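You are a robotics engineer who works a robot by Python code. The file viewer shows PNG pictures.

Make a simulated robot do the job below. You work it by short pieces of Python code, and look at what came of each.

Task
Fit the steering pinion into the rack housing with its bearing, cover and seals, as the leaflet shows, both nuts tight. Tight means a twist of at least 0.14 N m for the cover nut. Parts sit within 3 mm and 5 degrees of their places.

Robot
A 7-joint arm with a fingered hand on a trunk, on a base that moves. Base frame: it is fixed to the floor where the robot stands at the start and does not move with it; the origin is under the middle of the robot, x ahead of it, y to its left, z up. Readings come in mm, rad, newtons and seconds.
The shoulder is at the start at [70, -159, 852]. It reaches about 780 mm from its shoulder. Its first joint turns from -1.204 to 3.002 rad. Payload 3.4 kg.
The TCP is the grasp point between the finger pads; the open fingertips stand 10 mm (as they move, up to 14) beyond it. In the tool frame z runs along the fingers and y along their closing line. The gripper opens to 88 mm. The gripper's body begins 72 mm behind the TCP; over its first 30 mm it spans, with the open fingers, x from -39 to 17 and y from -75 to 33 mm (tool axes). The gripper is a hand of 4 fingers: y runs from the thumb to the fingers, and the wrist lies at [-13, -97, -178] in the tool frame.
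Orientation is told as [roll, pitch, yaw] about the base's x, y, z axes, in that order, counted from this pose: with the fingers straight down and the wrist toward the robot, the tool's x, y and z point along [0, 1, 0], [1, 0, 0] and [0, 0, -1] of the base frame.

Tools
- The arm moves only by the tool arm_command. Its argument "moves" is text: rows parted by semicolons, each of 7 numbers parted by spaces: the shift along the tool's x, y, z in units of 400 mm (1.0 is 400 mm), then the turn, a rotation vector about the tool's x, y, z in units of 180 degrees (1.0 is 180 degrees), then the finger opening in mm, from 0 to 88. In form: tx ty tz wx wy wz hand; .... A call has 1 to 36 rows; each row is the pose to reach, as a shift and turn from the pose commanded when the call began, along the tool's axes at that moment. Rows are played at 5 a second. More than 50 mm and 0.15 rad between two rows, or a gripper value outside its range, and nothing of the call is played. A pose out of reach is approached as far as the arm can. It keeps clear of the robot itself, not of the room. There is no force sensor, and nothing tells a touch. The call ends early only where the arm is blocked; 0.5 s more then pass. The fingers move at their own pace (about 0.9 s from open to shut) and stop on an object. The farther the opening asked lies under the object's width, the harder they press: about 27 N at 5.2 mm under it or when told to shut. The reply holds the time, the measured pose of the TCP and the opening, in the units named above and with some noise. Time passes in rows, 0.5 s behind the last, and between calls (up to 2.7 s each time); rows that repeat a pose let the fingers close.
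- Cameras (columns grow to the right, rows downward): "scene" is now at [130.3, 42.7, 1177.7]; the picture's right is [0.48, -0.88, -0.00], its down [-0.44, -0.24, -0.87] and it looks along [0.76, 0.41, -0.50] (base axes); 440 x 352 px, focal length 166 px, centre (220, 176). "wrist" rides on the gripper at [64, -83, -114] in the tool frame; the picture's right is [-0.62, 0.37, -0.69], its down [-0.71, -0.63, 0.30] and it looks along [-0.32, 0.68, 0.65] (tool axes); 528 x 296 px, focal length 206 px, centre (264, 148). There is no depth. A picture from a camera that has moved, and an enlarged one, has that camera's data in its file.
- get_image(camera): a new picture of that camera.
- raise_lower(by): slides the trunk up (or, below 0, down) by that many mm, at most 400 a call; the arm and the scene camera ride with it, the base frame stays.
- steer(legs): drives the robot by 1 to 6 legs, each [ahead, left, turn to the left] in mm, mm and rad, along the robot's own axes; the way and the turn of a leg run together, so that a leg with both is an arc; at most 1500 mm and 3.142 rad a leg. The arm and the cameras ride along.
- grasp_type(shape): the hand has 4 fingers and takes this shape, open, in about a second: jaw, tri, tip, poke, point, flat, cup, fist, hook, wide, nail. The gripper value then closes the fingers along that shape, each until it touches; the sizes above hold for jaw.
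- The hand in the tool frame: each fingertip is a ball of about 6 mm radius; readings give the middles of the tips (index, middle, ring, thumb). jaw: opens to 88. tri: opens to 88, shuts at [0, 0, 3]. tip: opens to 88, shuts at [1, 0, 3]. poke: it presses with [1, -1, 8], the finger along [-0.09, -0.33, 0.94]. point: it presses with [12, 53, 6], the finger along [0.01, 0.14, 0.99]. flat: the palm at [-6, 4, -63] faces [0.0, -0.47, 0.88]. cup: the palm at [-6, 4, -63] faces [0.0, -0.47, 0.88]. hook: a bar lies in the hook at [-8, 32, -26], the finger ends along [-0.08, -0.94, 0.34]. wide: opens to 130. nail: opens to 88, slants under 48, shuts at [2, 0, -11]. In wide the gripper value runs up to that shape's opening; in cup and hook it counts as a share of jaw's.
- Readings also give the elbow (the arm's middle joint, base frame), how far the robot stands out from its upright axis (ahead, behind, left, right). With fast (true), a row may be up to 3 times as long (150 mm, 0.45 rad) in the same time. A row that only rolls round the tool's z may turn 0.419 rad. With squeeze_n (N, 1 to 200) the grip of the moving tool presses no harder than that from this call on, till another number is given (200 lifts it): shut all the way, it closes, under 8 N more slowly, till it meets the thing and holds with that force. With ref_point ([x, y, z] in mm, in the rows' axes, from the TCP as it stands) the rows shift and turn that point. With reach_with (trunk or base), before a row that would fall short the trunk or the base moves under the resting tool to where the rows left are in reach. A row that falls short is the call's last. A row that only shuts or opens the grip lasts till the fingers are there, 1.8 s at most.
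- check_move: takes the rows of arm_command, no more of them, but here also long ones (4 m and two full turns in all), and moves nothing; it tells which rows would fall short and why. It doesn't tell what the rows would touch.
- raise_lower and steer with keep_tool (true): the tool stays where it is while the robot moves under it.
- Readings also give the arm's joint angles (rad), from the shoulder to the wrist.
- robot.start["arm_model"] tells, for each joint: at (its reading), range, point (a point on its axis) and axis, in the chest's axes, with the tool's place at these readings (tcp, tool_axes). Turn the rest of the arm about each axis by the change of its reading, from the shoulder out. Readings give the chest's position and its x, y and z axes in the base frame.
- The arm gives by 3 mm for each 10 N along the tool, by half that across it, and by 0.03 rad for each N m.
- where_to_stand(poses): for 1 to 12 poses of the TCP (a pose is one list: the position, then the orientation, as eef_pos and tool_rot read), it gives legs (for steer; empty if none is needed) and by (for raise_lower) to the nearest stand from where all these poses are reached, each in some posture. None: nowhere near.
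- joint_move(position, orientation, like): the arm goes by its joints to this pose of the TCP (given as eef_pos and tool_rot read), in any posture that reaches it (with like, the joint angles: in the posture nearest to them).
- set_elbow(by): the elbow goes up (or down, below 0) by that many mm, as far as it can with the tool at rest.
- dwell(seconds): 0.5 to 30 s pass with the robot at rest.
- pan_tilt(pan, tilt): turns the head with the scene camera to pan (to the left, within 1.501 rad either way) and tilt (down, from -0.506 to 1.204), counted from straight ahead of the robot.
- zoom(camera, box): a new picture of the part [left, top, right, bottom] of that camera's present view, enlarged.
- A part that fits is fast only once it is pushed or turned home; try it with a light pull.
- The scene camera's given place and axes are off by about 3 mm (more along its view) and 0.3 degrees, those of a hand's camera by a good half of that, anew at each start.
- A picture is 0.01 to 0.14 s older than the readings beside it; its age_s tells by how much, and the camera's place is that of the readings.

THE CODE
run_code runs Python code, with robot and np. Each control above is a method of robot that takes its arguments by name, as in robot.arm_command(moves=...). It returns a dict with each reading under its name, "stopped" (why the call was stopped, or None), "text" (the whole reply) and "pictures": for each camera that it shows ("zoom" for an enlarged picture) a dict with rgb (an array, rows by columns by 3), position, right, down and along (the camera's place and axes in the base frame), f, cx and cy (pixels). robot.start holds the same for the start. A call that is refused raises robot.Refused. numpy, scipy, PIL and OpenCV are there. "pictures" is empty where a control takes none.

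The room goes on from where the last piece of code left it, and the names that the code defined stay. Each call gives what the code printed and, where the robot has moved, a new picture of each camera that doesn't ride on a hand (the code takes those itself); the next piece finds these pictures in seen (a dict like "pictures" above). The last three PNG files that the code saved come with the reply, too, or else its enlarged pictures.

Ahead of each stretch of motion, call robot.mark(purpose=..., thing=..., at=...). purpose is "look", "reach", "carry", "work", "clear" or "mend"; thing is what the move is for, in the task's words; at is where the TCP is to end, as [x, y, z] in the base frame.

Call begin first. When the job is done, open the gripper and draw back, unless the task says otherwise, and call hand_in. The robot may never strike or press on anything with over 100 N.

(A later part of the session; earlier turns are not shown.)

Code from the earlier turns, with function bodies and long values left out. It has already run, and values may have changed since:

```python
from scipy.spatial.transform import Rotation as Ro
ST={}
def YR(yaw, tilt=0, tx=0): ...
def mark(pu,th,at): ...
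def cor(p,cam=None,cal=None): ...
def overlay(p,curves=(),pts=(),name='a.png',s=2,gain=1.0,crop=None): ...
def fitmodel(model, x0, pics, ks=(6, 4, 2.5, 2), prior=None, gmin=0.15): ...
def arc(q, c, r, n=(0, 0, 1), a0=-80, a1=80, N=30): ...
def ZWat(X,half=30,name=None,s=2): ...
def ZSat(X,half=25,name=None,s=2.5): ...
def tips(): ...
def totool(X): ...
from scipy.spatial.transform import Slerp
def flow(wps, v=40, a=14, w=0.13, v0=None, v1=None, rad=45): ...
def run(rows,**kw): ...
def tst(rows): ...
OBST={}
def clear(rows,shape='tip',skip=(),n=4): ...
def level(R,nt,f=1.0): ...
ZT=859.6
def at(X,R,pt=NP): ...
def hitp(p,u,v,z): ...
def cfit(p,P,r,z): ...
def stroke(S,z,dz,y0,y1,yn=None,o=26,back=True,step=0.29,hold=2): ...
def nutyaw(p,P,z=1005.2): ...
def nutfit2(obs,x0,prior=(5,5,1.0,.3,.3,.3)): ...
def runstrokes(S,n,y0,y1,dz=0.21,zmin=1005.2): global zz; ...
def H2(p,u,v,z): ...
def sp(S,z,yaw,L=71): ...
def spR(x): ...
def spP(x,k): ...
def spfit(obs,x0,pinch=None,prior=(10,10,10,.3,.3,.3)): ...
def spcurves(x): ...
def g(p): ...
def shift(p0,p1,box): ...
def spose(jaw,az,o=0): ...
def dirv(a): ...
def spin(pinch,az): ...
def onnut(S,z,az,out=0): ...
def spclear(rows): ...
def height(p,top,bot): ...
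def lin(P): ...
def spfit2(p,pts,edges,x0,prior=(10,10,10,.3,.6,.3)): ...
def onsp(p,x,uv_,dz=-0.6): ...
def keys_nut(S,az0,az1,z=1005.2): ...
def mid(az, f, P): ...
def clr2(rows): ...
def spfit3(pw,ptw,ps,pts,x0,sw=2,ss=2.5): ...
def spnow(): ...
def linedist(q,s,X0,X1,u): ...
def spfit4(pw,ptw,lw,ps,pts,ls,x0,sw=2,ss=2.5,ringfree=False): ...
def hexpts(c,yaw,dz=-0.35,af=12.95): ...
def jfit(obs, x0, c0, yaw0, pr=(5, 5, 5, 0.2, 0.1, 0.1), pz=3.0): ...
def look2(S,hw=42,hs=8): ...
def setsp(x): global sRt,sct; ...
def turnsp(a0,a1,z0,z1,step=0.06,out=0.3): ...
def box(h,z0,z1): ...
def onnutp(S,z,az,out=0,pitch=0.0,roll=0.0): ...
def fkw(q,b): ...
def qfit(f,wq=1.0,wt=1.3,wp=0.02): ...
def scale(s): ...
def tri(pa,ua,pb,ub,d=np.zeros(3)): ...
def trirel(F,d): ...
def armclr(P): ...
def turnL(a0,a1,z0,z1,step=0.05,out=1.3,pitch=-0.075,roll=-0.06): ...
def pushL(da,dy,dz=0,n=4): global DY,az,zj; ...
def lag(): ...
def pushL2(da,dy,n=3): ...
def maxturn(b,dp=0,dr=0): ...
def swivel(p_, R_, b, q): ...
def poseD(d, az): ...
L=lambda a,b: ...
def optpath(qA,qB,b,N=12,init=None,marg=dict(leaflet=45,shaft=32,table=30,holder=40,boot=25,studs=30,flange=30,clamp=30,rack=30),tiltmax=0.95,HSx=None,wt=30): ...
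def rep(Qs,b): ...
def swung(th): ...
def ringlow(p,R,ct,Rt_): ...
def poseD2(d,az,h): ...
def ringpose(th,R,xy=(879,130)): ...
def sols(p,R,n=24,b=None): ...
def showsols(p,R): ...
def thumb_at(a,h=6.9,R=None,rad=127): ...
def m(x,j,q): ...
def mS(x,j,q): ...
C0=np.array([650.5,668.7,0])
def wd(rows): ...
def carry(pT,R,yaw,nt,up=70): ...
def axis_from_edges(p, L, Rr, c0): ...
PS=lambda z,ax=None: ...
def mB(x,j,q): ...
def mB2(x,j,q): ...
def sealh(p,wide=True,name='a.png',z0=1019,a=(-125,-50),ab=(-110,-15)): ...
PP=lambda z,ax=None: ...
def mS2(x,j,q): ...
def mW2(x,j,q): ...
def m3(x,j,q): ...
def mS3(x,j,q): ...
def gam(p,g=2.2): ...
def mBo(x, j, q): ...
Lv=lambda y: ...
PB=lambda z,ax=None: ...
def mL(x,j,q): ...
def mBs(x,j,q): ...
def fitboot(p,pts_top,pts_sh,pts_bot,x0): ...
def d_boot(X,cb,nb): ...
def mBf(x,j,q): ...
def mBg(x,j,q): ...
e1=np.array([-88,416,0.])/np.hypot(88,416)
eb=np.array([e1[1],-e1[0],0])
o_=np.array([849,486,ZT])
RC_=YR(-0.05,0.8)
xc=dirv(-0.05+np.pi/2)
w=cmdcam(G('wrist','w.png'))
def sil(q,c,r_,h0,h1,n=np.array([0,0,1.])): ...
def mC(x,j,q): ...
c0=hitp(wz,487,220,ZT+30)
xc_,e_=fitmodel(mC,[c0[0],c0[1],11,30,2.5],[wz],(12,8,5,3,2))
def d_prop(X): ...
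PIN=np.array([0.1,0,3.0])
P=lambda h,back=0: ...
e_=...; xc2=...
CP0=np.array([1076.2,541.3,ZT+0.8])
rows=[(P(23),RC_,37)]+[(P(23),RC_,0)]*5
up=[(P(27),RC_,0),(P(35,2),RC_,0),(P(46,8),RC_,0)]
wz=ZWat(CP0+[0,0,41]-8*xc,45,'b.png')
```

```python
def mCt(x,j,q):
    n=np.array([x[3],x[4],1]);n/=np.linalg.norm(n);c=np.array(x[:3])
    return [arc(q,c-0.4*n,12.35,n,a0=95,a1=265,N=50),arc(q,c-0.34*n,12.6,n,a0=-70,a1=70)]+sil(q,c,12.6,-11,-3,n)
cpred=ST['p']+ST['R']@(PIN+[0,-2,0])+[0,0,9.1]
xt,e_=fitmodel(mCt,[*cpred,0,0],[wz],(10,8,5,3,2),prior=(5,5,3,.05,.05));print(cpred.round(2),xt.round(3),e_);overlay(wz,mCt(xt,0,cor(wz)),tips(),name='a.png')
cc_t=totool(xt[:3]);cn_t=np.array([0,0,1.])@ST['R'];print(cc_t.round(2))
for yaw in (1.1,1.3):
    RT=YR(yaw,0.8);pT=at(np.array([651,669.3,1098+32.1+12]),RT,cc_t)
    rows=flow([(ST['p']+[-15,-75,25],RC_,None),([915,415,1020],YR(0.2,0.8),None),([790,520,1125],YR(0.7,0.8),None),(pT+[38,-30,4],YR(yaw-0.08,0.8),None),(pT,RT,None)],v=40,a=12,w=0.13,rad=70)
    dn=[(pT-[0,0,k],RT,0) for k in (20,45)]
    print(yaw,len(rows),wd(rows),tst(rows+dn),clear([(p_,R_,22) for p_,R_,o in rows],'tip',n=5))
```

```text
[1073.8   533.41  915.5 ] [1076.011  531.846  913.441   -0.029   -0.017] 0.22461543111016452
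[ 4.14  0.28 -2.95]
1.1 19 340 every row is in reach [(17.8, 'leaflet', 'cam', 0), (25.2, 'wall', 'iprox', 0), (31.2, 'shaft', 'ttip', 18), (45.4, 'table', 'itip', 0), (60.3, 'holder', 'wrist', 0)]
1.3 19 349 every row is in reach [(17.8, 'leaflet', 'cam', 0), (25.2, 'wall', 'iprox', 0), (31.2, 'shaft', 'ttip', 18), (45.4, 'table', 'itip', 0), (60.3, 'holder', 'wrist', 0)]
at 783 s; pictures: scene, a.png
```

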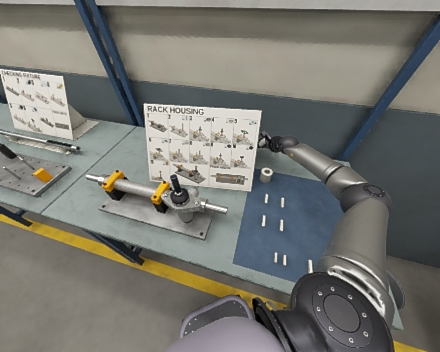

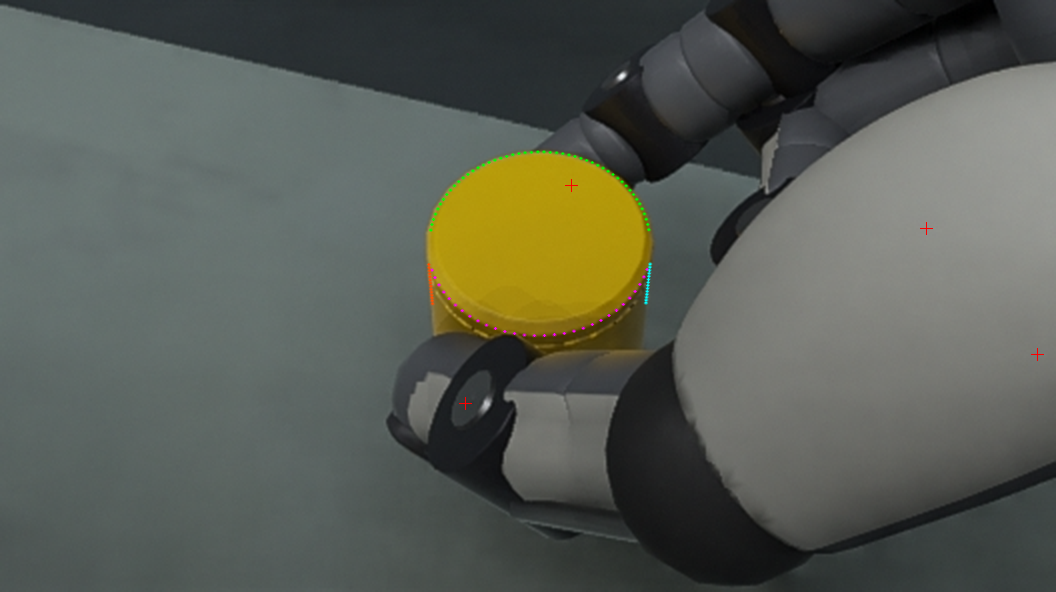

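```python
cam_t=totool(cor(wz)['position']);k=(-2.25-cam_t[1])/(cc_t[1]-cam_t[1]);cc_t=cam_t+k*(cc_t-cam_t);print(cc_t.round(2),'scale',k.round(3))
yaw=1.3;RT=YR(yaw,0.8);pT=at(np.array([651,669.3,1098+32.1+11]),RT,cc_t)
rows=flow([(ST['p']+[-15,-75,25],RC_,None),([915,415,1020],YR(0.2,0.8),None),([790,520,1125],YR(0.7,0.8),None),(pT+[38,-30,5],YR(yaw-0.08,0.8),None),(pT,RT,None)],v=40,a=12,w=0.13,rad=70)
mark('carry','yellow cap',pT)
r=run(rows,squeeze_n=4.5)
wz=ZWat(C0+[0,0,1112],48,'a.png');sz=ZSat(C0+[0,0,1115],14,'b.png')
```

```text
[ 5.96 -2.25 -6.29] scale 0.97
t 787.7 stop None eef [651.9, 673.0, 1133.4] [0.8, 0.004, 1.303] cam-derived [ 649.6  671.8 1133.9] [0.7985 0.0036 1.3049] 
 cmd [ 651.3  671.6 1132.4] [ 0.8 -0.   1.3] w 18.0 [[0.1, 13.9, 3.5], [-6.6, -1.4, -47.9], [-20.9, -5.3, -51.7], [-0.4, -18.4, 2.1]] 
 q [1.59, 0.991, 2.019, 1.929, 2.119, 1.087, -2.501] elbow [755.1, 276.4, 1124.0] chest z 1104.2
at 788 s; pictures: scene, a.png, b.png
```

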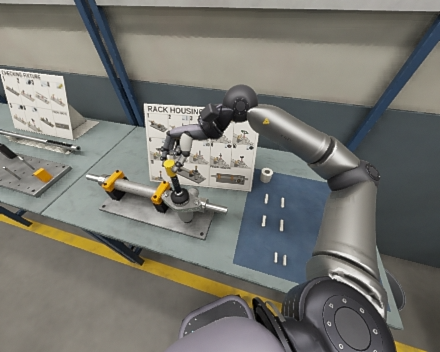

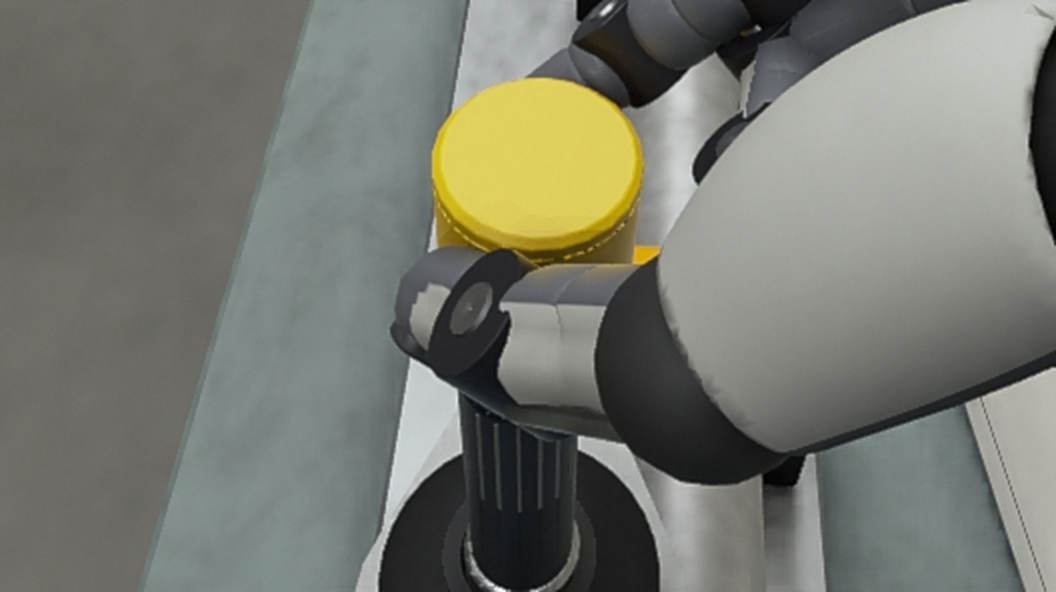

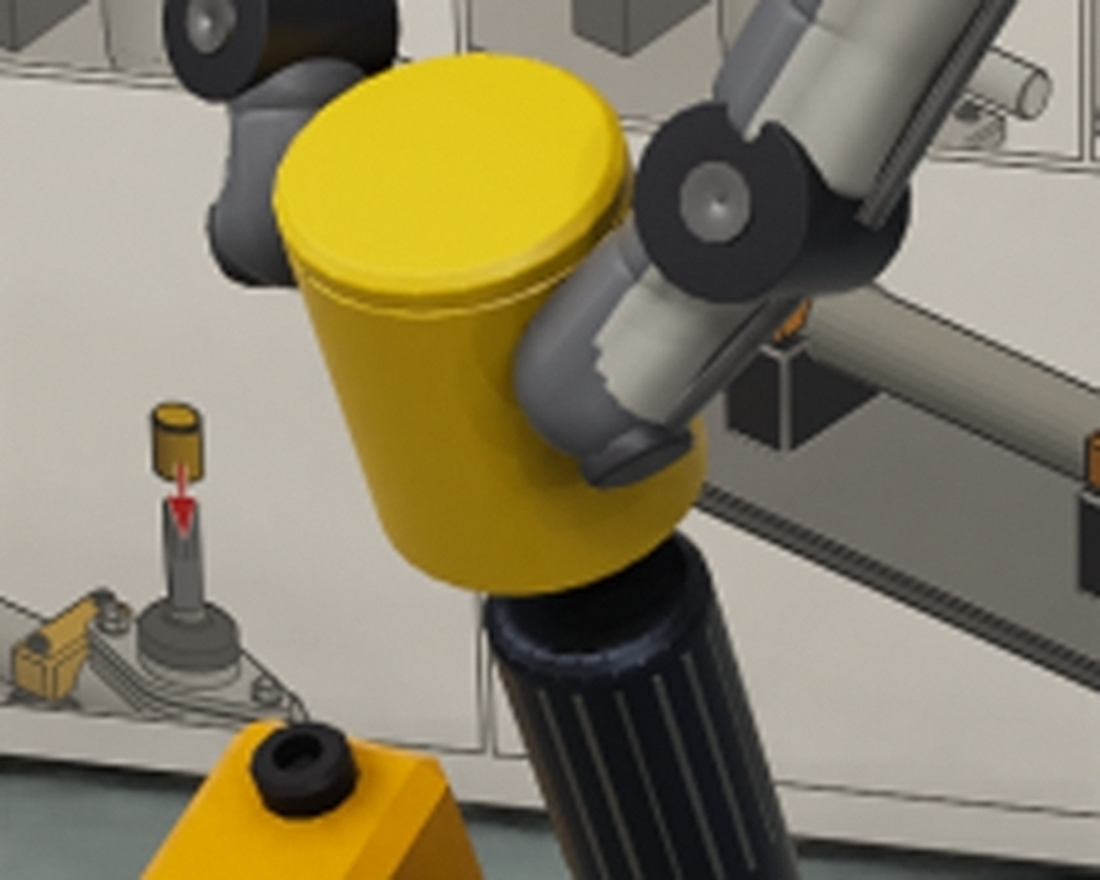

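```python
def mShaft(x,j,q,h0=1062,h1=1094):
    return sil(q,np.array([x[0],x[1],0.]),x[2],h0,h1)
def across(p,c0):
    v=(c0-cor(p)['position'])[:2];v/=np.linalg.norm(v);return np.array([-v[1],v[0]]),v
def shaftfit(p,h0,h1,c0=(651,669.3)):
    n_,v_=across(p,np.array([*c0,0]));x,e_=fitmodel(lambda x,j,q:mShaft([*(np.array(c0)+x[0]*n_),x[1]],j,q,h0,h1),[0,8.6],[gam(p,1.6)],(10,8,5,3,2));return np.array(c0)+x[0]*n_,x[1],n_,v_
sS,rS,nS,vS=shaftfit(sz,1072,1094);sW,rW,nW,vW=shaftfit(wz,1055,1085);print('shaft scene',sS.round(2),rS.round(2),nS.round(2),'wrist',sW.round(2),rW.round(2),nW.round(2))
def mCs(x,j,q):
    n=np.array([x[3],x[4],1]);n/=np.linalg.norm(n);c=np.array(x[:3]);S_=sil(q,c,x[5],-x[6]+1,-3,n)
    return [arc(q,c-0.4*n,x[5]-0.25,n,a0=95,a1=275,N=50),arc(q,c-0.34*n,x[5],n,a0=-80,a1=50),arc(q,c-x[6]*n,x[5],n,a0=-80,a1=85,N=40),S_[1]]
cp=ST['p']+ST['R']@cc_t;print('pred',cp.round(2))
xs_,e_=fitmodel(mCs,[*(cp+[0,0.7,1.2]),0,0,12.3,31.5],[sz],(12,8,5,3,2),prior=(5,5,5,.1,.1,.3,1));print('cap scene',xs_.round(3),e_)
overlay(sz,mCs(xs_,0,cor(sz))+mShaft([*sS,rS],0,cor(sz),1072,1094),name='b.png',s=2.5)
def mCw(x,j,q):
    n=np.array([x[3],x[4],1]);n/=np.linalg.norm(n);c=np.array(x[:3])
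    return [arc(q,c-0.4*n,12.25-0.25,n,a0=95,a1=265,N=50),arc(q,c-0.34*n,12.25,n,a0=-70,a1=70)]+sil(q,c,12.25,-13,-3,n)
xw_,e_=fitmodel(mCw,[*cp,0,0],[wz],(10,8,5,3,2),prior=(5,5,3,.05,.05));print('cap wrist',xw_.round(3),e_)
overlay(wz,mCw(xw_,0,cor(wz))+mShaft([*sW,rW],0,cor(wz),1055,1085),name='a.png')
bot=xs_[:2]-xs_[6]*xs_[3:5]
print('across scene top %.2f bottom %.2f; across wrist top %.2f'%((xs_[:2]-sS)@nS,(bot-sS)@nS,(xw_[:2]-sW)@nW))
print('top offset',np.linalg.solve(np.array([nS,nW]),[(xs_[:2]-sS)@nS,(xw_[:2]-sW)@nW]).round(2))
```

```text
shaft scene [650.86 669.46] 8.72 [-0.68  0.74] wrist [650.63 669.25] 7.47 [-0.99 -0.15]
pred [ 651.   669.3 1141.1]
cap scene [ 650.775  670.268 1143.019   -0.003   -0.013   12.333   32.623] 0.24796054421219524
cap wrist [ 651.736  669.033 1141.711    0.02    -0.024] 0.22719514025556084
across scene top 0.65 bottom 0.91; across wrist top -1.06
top offset [0.83 1.65]
at 788 s; pictures: b.png, a.png
```

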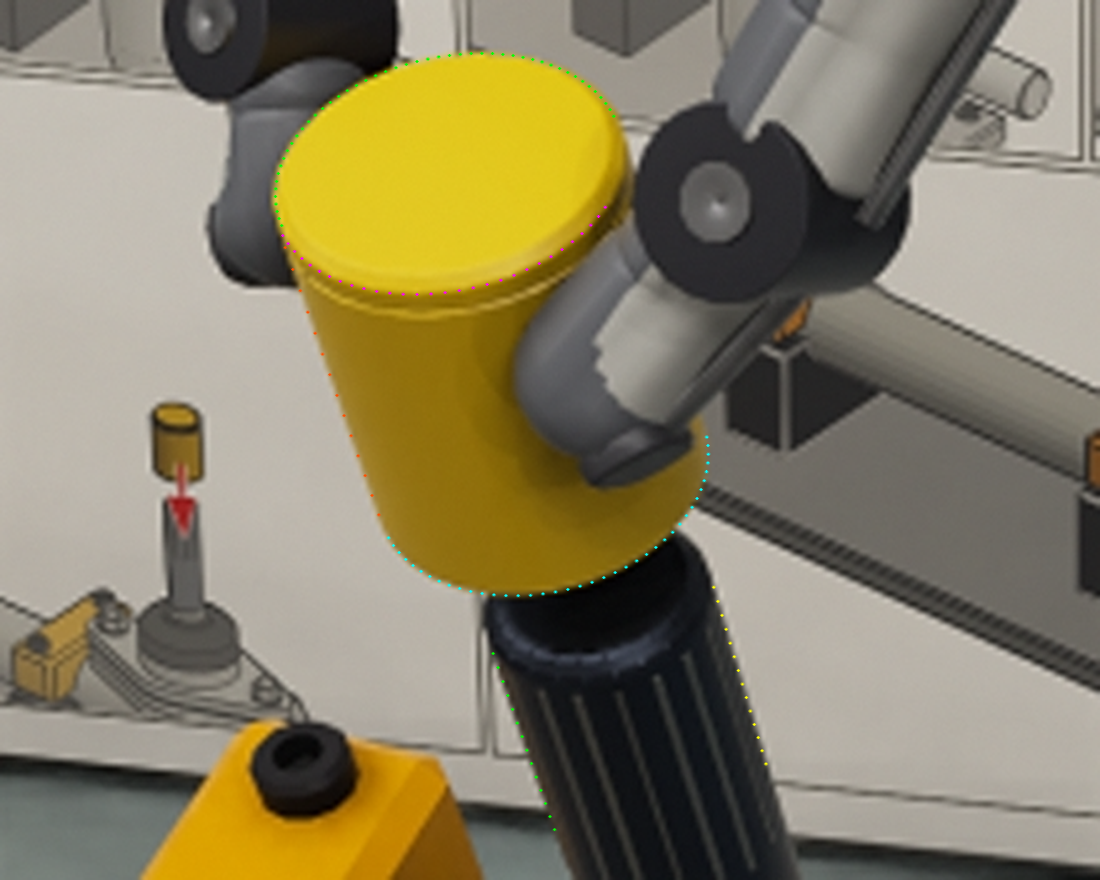

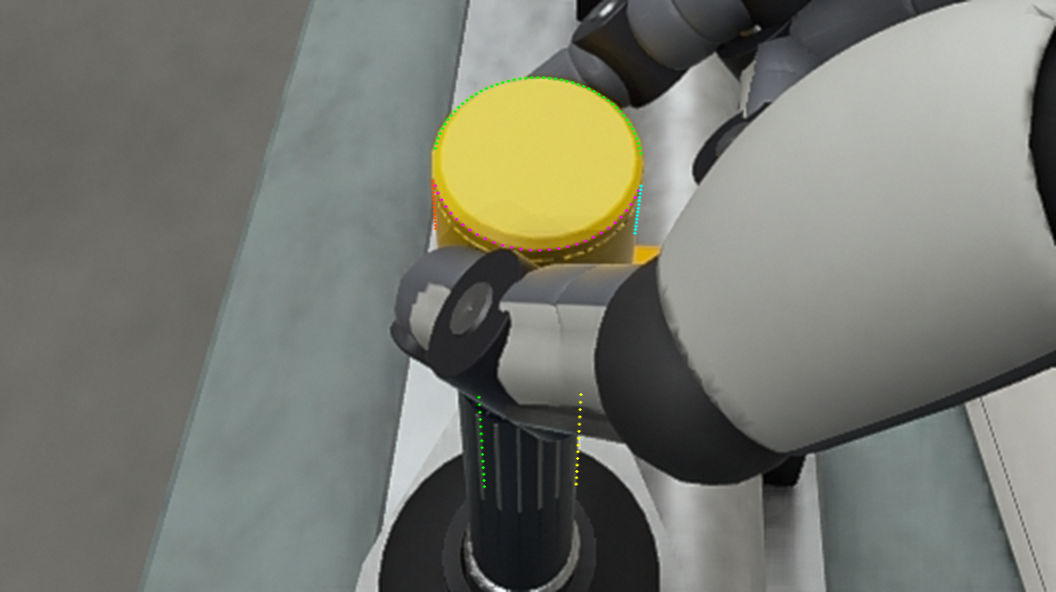

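```python
ax,rr,nn=axis_from_edges(wz,[(459,400),(463,450),(468,520)],[(578,440),(576,490),(574,525)],np.array([650.6,669.3,1070]));print(ax.round(2),rr.round(2))
x,e_=fitmodel(lambda x,j,q:mShaft([*(ax[:2]+x[0]*nW),8.72],j,q,1050,1072),[0.],[gam(wz,1.6)],(2,1.5));sW=ax[:2]+x[0]*nW;print(sW.round(2))
jw_,e1_=cfit(wz,[(465,545),(470,570),(490,588),(555,585),(573,565),(579,540)],9.7,1035);print('journal',jw_.round(2),e1_)
axc,rc,_=axis_from_edges(wz,[(432,165),(435,215),(437,240)],[(643,165),(638,215),(634,255)],xw_[:3]);print('cap outline',axc.round(2),rc.round(2))
aW=(axc[:2]-sW)@nW;aS=0.85
print('across wrist',aW.round(2),((xw_[:2]-sW)@nW).round(2),'offset',np.linalg.solve(np.array([nS,nW]),[aS,aW]).round(2))
overlay(wz,mShaft([*sW,8.72],0,cor(wz),1045,1085),name='a.png')
tS,e1_=cfit(sz,[(487,610),(495,650),(540,678),(600,678),(660,652),(705,610),(710,565),(680,532)],8.6,1097);print('shaft top in scene',tS.round(2),e1_,'cap bottom - top, along view',((bot-tS[:2])@vS).round(2),'cap bottom z',(xs_[2]-xs_[6]).round(1))
```

```text
[649.14 669.06   0.  ] 8.95
[649.36 669.1 ]
journal [ 649.29  667.89 1035.  ] 0.33
cap outline [651.64 669.02   0.  ] 12.23
across wrist -2.24 -2.34 offset [1.85 2.86]
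shaft top in scene [ 650.61  669.14 1097.  ] 0.37 cap bottom - top, along view 1.24 cap bottom z 1110.4
at 788 s; pictures: a.png
```

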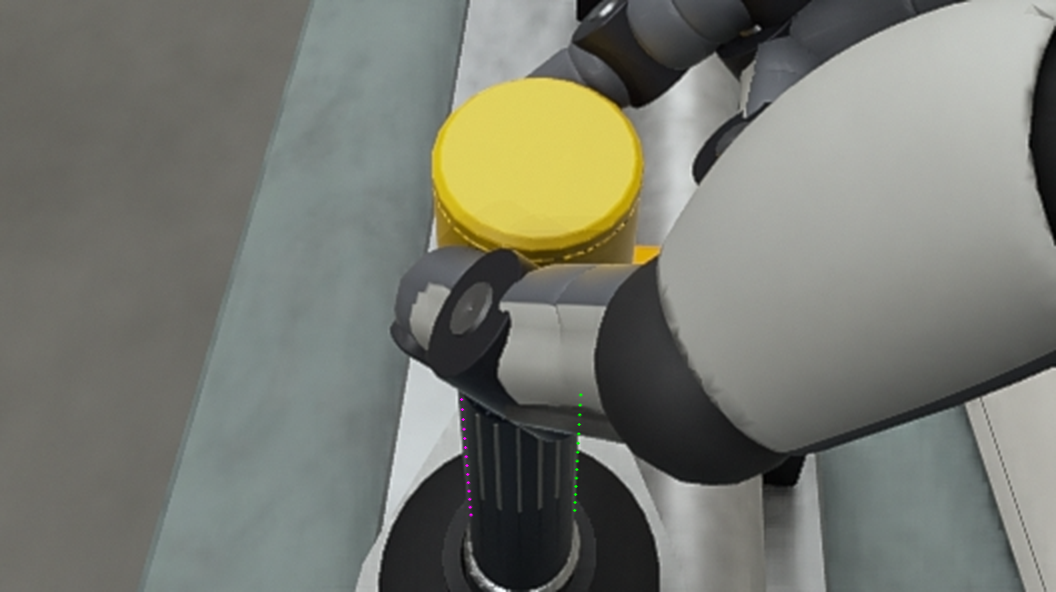

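```python
p=ST['p'].copy()
rows=[(p+[-1.4,-2.2,-3.5],RT,0),(p+[-1.8,-2.8,-7],RT,0)]
mark('carry','yellow cap',p+[-1.8,-2.8,-34])
r=run(rows,squeeze_n=4.5)
wz=ZWat(C0+[0,0,1105],48,'a.png');sz=ZSat(C0+[0,0,1108],14,'b.png')
def capmeas(dz):
    global xs_
    sS,rS,nS,vS=shaftfit(sz,1068,1090)
    xs_,e_=fitmodel(mCs,[*(np.array([650.9,669.5,xs_[2]+dz])),0,0,12.35,32.6],[sz],(12,8,5,3,2),prior=(5,5,5,.1,.1,.3,1))
    bot=xs_[:2]-xs_[6]*xs_[3:5];print('scene: cap',xs_.round(3),e_.__round__(2),'across top %.2f bottom %.2f'%((xs_[:2]-sS)@nS,(bot-sS)@nS),sS.round(2))
    cp=ST['p']+ST['R']@cc_t
    xw,e_=fitmodel(mCw,[*cp,0,0],[wz],(10,8,5,3,2),prior=(5,5,3,.05,.05));print('wrist: cap',xw.round(3))
    overlay(sz,mCs(xs_,0,cor(sz)),name='b.png',s=2.5);return xw
xw_=capmeas(-7)
```

```text
t 788.5 stop None eef [648.3, 670.1, 1124.6] [0.8, 0.002, 1.304] cam-derived [ 648.3  670.1 1126.6] [ 0.799  -0.0004  1.3038] 
 cmd [ 649.5  668.8 1125.4] [ 0.8 -0.   1.3] w 18.0 [[0.1, 13.9, 3.5], [-6.6, -1.4, -47.9], [-21.6, -4.0, -52.6], [0.7, -17.0, 2.3]] 
 q [1.576, 1.011, 2.014, 1.957, 2.114, 1.068, -2.501] elbow [753.1, 273.4, 1119.0] chest z 1104.2
scene: cap [ 649.163  668.997 1135.187    0.019    0.021   12.362   32.824] 0.24 across top 0.85 bottom 0.79 [650.89 669.42]
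wrist: cap [ 649.936  666.542 1135.531    0.039    0.019]
at 788 s; pictures: scene, a.png, b.png
```

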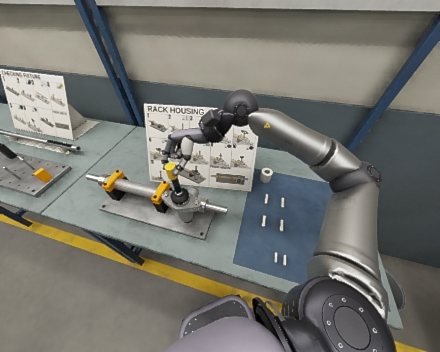

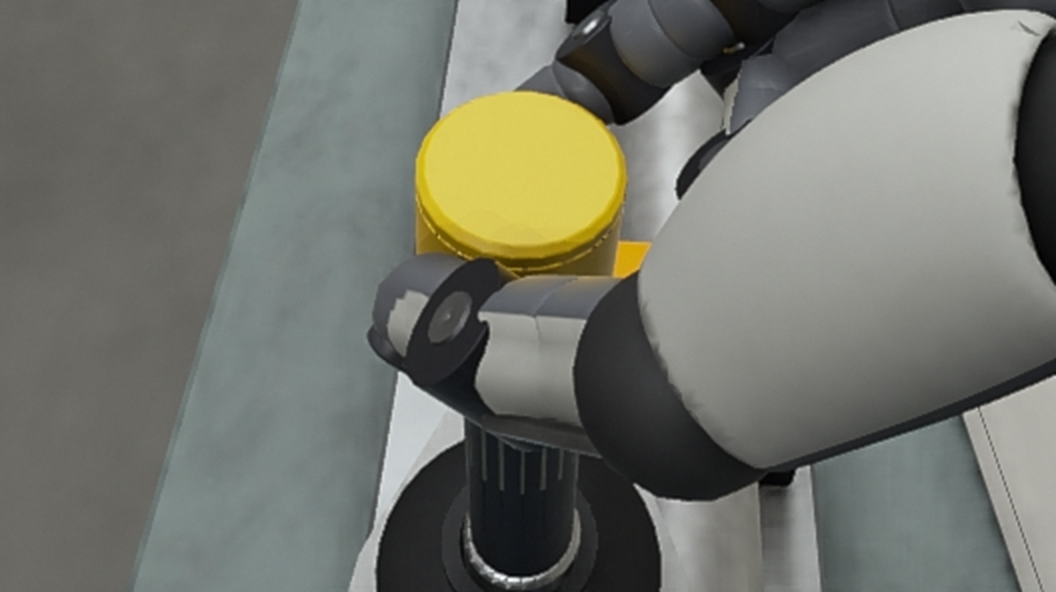

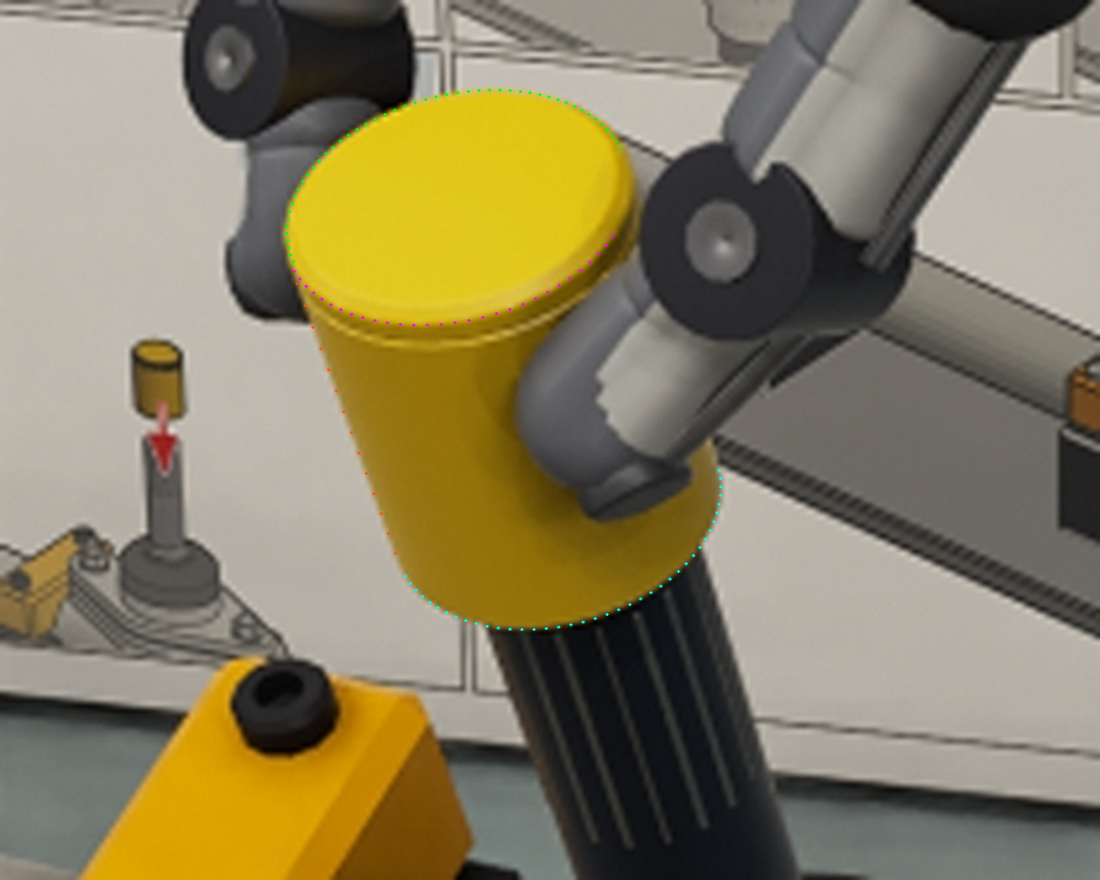

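```python
ax,rr,nn=axis_from_edges(wz,[(465,425),(467,460),(469,495)],[(578,460),(577,480),(575,505)],np.array([649.3,668.3,1070]));print('shaft',ax.round(2),rr.round(2))
axc,rc,_=axis_from_edges(wz,[(416,180)],[(626,180)],xw_[:3]);axd,rd,_=axis_from_edges(wz,[(416,250)],[(616,250)],xw_[:3]);print('cap top',axc.round(2),rc.round(2),'lower',axd.round(2),rd.round(2))
print('across wrist top %.2f lower %.2f'%((axc-ax)[:2]@nn,(axd-ax)[:2]@nn),nn.round(2))
for a_ in ((axc-ax)[:2]@nn,(axc-ax)[:2]@nn+0.9): print(np.linalg.solve(np.array([nS,nn]),[0.8,a_]).round(2))
z3=ZSat(C0+[0,0,1100],7,'a.png')
```

```text
shaft [649.99 668.4    0.  ] 8.76
cap top [649.88 666.53   0.  ] 12.13 lower [649.31 666.45   0.  ] 12.31
across wrist top 0.38 lower 0.96 [-0.99 -0.14]
[-0.48  0.65]
[-1.28 -0.09]
at 788 s; pictures: a.png
```

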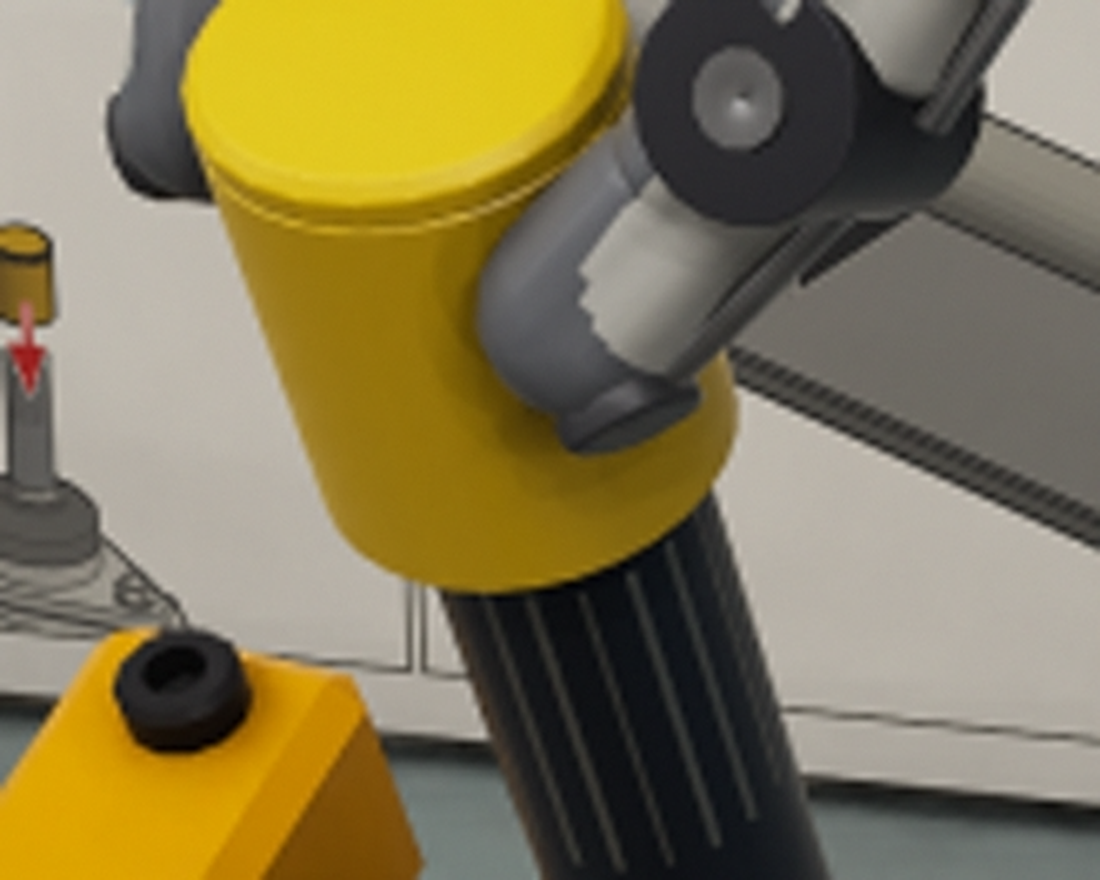

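```python
nb=np.array([0.026,0.019,1]);nb/=np.linalg.norm(nb)
cbot=np.array([649.9,667.8,1101.5]);bt=totool(cbot);RT2=level(RT,nb@RT)
PC=lambda dz,dx=(1.1,0):at(cbot+[dx[0],dx[1],dz],RT2,bt)
rows=[(PC(0),RT2,0),(PC(-1.5),RT2,0),(PC(-3.5),RT2,0),(PC(-6),RT2,0),(PC(-9),RT2,0),(PC(-11),RT2,0)]
r=run(rows,squeeze_n=4.5)
wz=ZWat(C0+[0,0,1098],48,'a.png');sz=ZSat(C0+[0,0,1100],14,'b.png')
xw_=capmeas(-11);print('in hand',totool(xw_[:3]).round(2))
```

```text
t 790.2 stop None eef [650.1, 669.2, 1113.5] [0.78, -0.024, 1.303] cam-derived [ 648.7  668.5 1114.2] [ 0.7788 -0.0247  1.3019] 
 cmd [ 649.9  668.3 1114.4] [ 0.78   -0.0253  1.3003] w 18.6 [[0.1, 13.9, 3.5], [-6.6, -1.4, -47.9], [-21.6, -4.0, -52.6], [-0.1, -18.4, 2.4]] 
 q [1.552, 1.037, 2.007, 1.991, 2.091, 1.031, -2.529] elbow [752.1, 267.6, 1112.7] chest z 1104.2
scene: cap [ 650.552  666.883 1123.071    0.03    -0.036   12.364   32.669] 0.28 across top -1.49 bottom 0.03 [650.99 669.31]
wrist: cap [ 650.397  665.725 1124.287   -0.054    0.012]
in hand [ 6.16 -2.12 -7.84]
at 790 s; pictures: scene, a.png, b.png
```

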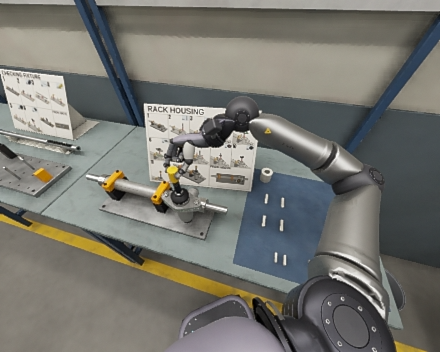

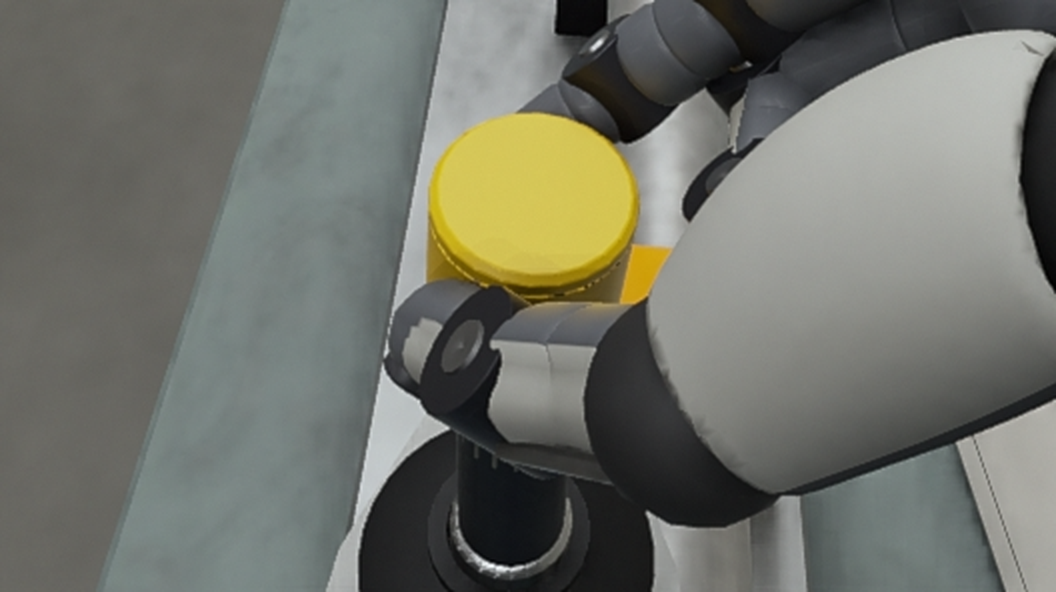

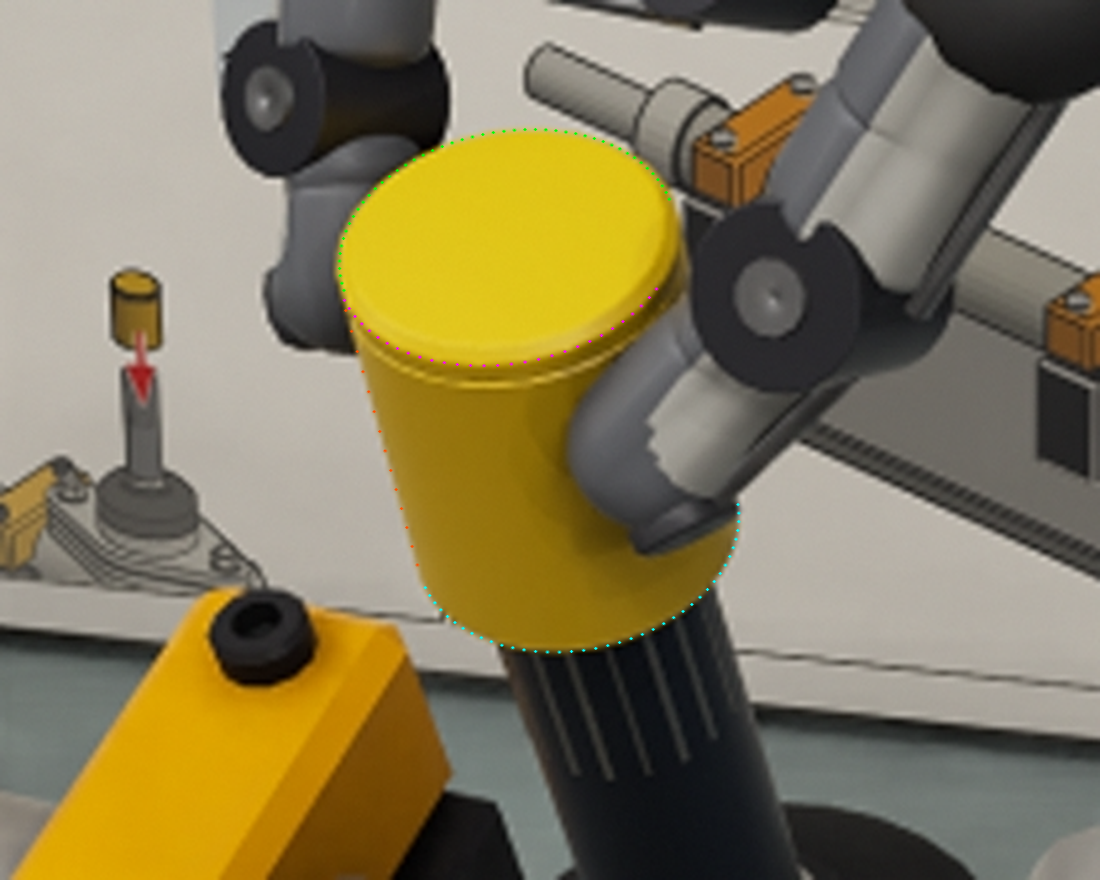

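```python
ax,rr,nn=axis_from_edges(wz,[(456,450),(457,475),(458,500)],[(566,480),(566,495),(565,510)],np.array([649.3,668.3,1060]))
axc,rc,_=axis_from_edges(wz,[(430,200)],[(640,205)],xw_[:3]);aW=(axc-ax)[:2]@nn
off=np.linalg.solve(np.array([nS,nn]),[-1.49,aW]);print(ax.round(2),axc.round(2),aW.round(2),'top offset',off.round(2))
off=np.clip(off,-2,2)*0.7;p=ST['p'].copy();d3=np.array([-off[0],-off[1],0])
rows=[(p+0.6*d3+[0,0,-1.5],RT2,0),(p+d3+[0,0,-4.5],RT2,0),(p+d3+[0,0,-8.5],RT2,0),(p+d3+[0,0,-12],RT2,0),(p+d3+[0,0,-14],RT2,0)]
r=run(rows,squeeze_n=4.5)
wz=ZWat(C0+[0,0,1090],48,'a.png');sz=ZSat(C0+[0,0,1090],14,'b.png')
xw_=capmeas(-14);print('in hand',totool(xw_[:3]).round(2))
```

```text
[649.63 668.34   0.  ] [651.04 665.79   0.  ] -1.12 top offset [ 1.23 -0.89]
t 791.8 stop None eef [648.7, 669.1, 1100.0] [0.78, -0.024, 1.303] cam-derived [ 648.6  667.5 1101. ] [ 0.7794 -0.0239  1.3024] 
 cmd [ 649.1  668.9 1100.4] [ 0.78   -0.0253  1.3003] w 17.6 [[0.1, 13.9, 3.5], [-6.6, -1.4, -47.9], [-21.6, -4.0, -52.6], [-0.1, -18.4, 2.4]] 
 q [1.524, 1.051, 1.993, 2.014, 2.075, 1.0, -2.541] elbow [755.4, 263.3, 1112.9] chest z 1104.2
scene: cap [ 649.434  667.959 1108.028   -0.019   -0.021   12.442   32.634] 0.26 across top -2.15 bottom -2.06 [649.49 670.94]
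wrist: cap [ 649.488  666.094 1110.016   -0.01    -0.03 ]
in hand [ 5.96 -2.39 -7.67]
at 792 s; pictures: scene, a.png, b.png
```

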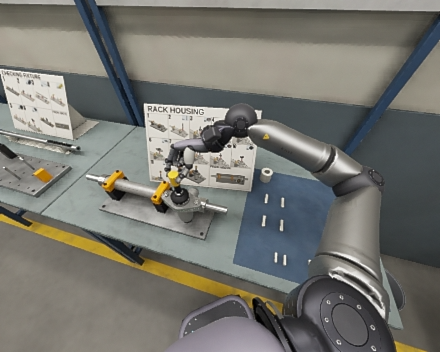

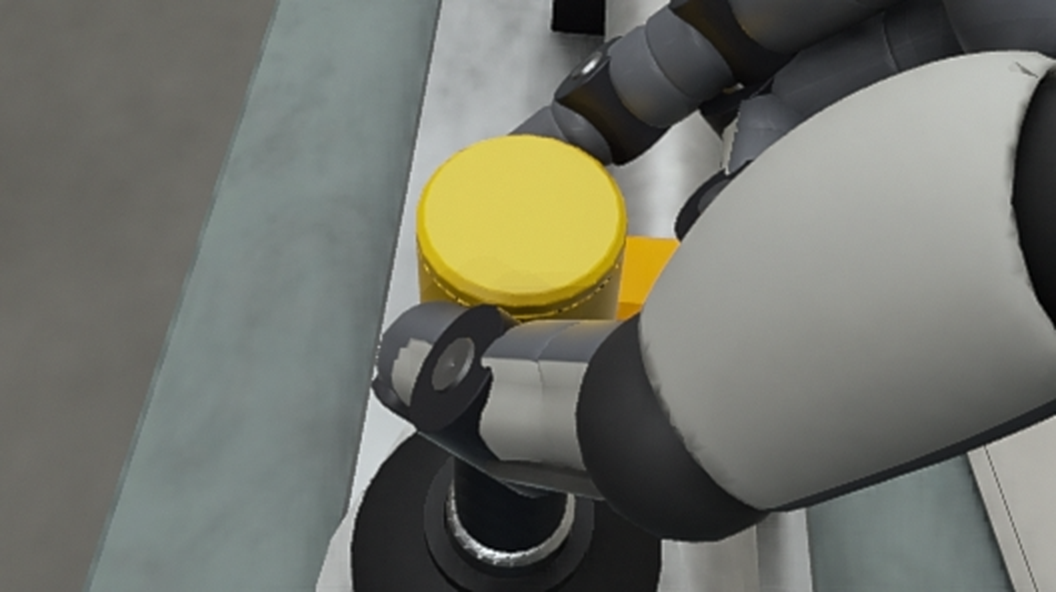

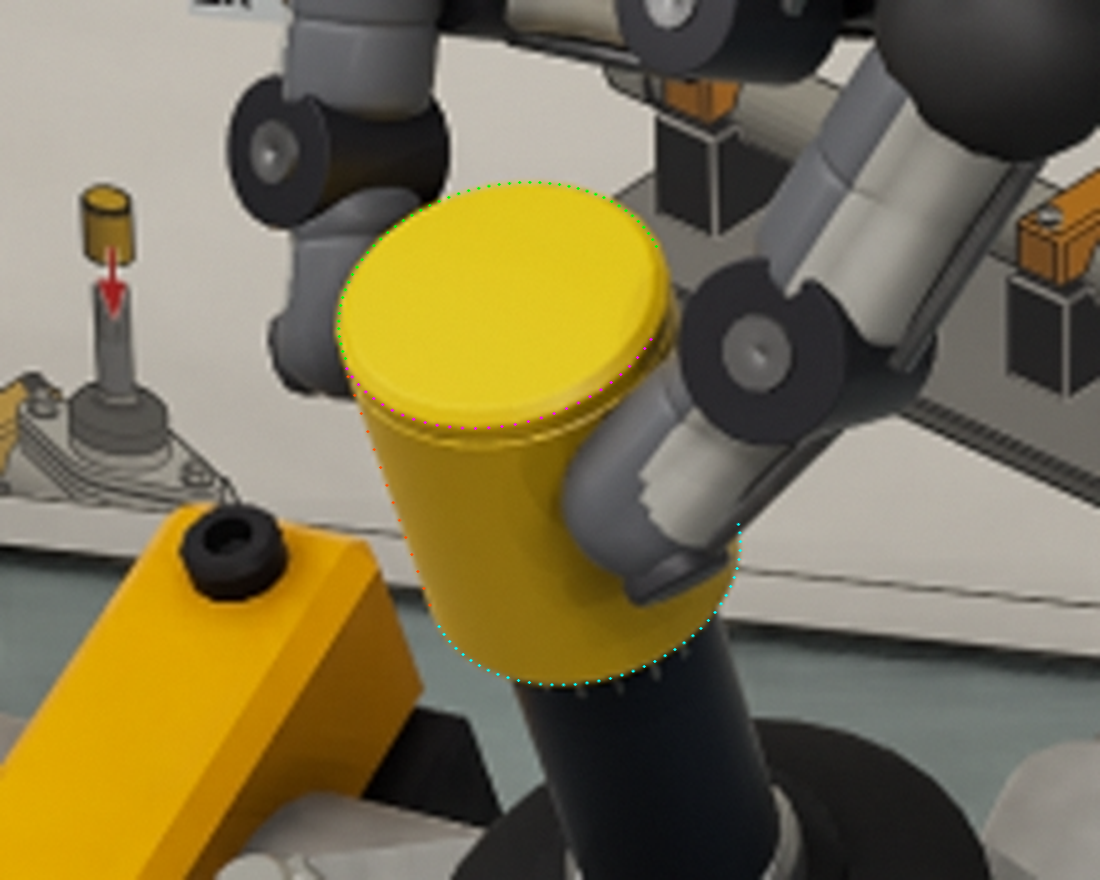

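```python
p=ST['p'].copy();RP=YR(1.25,0.5);xh=dirv(1.25+np.pi/2);PIN=np.array([0.2,0,3.0]);axp=np.array([650.2,668.6,0])+1.5*xh
rows=[(p+[0,0,-3],RT2,0),(p+[0,0,-5],RT2,0),(p+[0,0,-5],RT2,38)]
r=run(rows,squeeze_n=4.5)
sz=ZSat(C0+[0,0,1090],14,'b.png')
print(tips().round(1))
```

```text
t 793.5 stop None eef [649.1, 669.9, 1094.1] [0.78, -0.024, 1.303] cam-derived [ 648.6  668.9 1094.1] [ 0.7782 -0.0235  1.3036] 
 cmd [ 649.1  668.9 1095.4] [ 0.78   -0.0253  1.3003] w 38.5 [[-0.7, 24.6, 2.8], [-6.9, -3.5, -40.6], [-21.0, -6.1, -47.2], [0.1, -26.1, 3.2]] 
 q [1.513, 1.054, 1.986, 2.021, 2.068, 0.99, -2.548] elbow [753.1, 260.6, 1107.2] chest z 1104.2
[[ 654.2  693.1 1093.6]
 [ 680.2  656.  1119.3]
 [ 693.7  649.7 1114.1]
 [ 639.9  644.5 1092.6]]
at 794 s; pictures: scene, b.png
```

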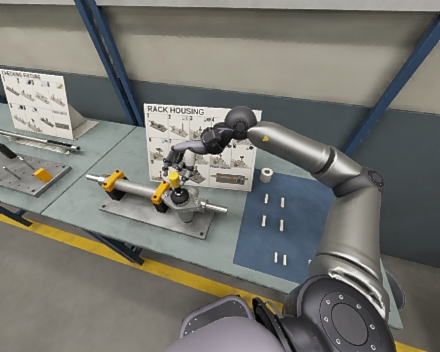

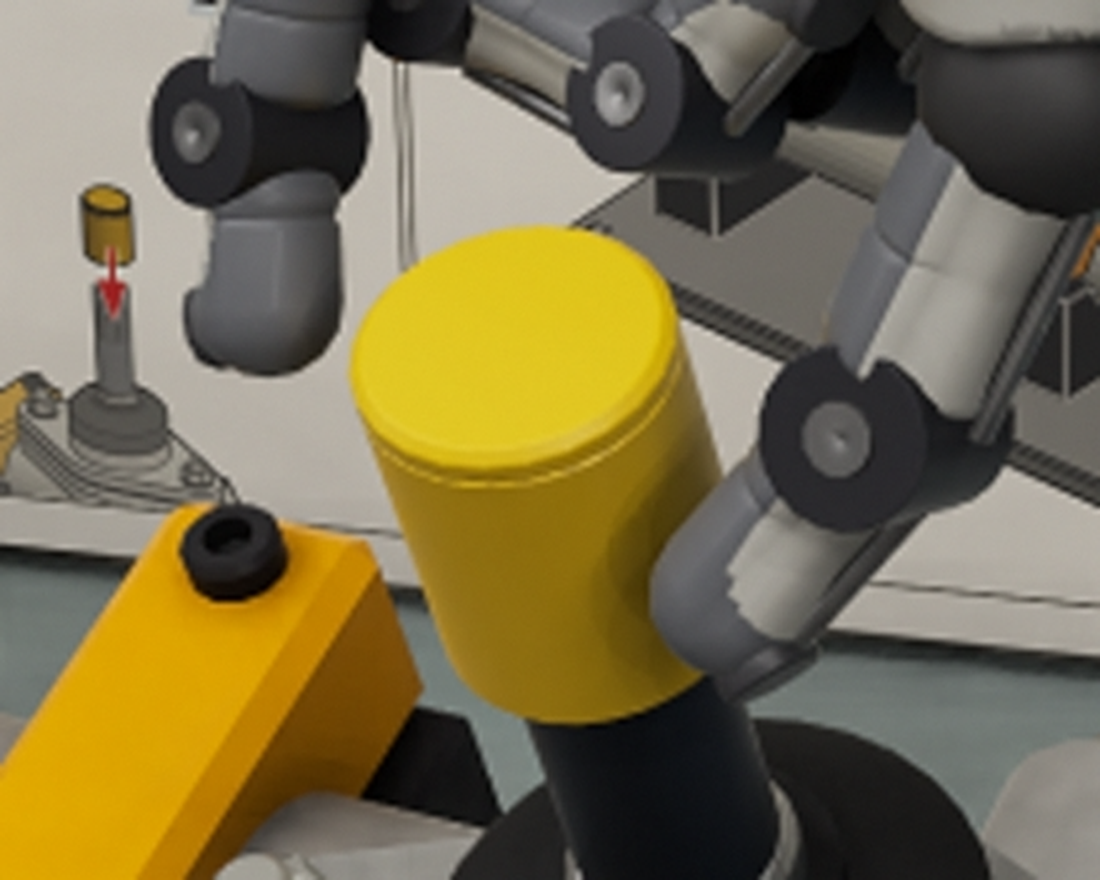

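```python
def caph(p,z0,full=False):
    def m(x,j,q):
        c=np.array([650.75+x[1]*nS[0],669.3+x[1]*nS[1],x[0]]);S_=sil(q,c,12.4,-31,-3)
        return ([arc(q,c-[0,0,0.4],12.15,a0=95,a1=275,N=50)] if full else [])+[arc(q,c-[0,0,0.34],12.4,a0=-80,a1=30),arc(q,c-[0,0,32.65],12.4,a0=-80,a1=50 if not full else 80,N=40),S_[1]]+([S_[0][6:]] if full else [])
    x,e_=fitmodel(m,[z0,0],[p],(14,10,6,3,2));return x.round(2),round(e_,2)
h0=caph(sz,1103,True);print('cap top before',h0);zt=h0[0][0]
Rm=level(RT2,RT2.T@np.array([0,0,1.]))
sl=Slerp([0,1],Ro.from_matrix([RT2,RP]))
W=lambda z,f,o:(at(axp+[0,0,z+6],sl(f).as_matrix(),PIN),sl(f).as_matrix(),o)
rows=[W(zt-6,0.25,38),W(zt+4,0.6,36),W(zt+8,0.9,22),W(zt+8,1,6),W(zt+6,1,3),W(zt+4,1,3)]
print(tst(rows))
mark('work','yellow cap',PP(zt-2))
r=run(rows,squeeze_n=27)
sz=ZSat(C0+[0,0,1095],14,'b.png');wz=ZWat(C0+[0,0,1102],40,'a.png');print(tips().round(1))
```

```text
cap top before (array([1101.41,    0.07]), 0.25)
every row is in reach
t 795.3 stop None eef [649.2, 669.6, 1113.4] [0.501, 0.002, 1.251] cam-derived [ 648.2  668.9 1115. ] [0.4994 0.     1.251 ] 
 cmd [ 650.3  668.6 1113.9] [0.5  0.   1.25] w 5.9 [[2.5, 3.8, 1.6], [-6.5, -3.5, -41.5], [-21.8, -6.0, -47.7], [0.0, -4.4, 1.4]] 
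 q [1.723, 0.97, 1.939, 2.037, 1.869, 1.173, -2.379] elbow [754.0, 285.2, 1143.6] chest z 1104.2
[[ 648.7  673.1 1113.7]
 [ 673.5  657.2 1147.3]
 [ 688.3  649.6 1145.4]
 [ 648.3  664.6 1112.7]]
at 795 s; pictures: scene, b.png, a.png
```

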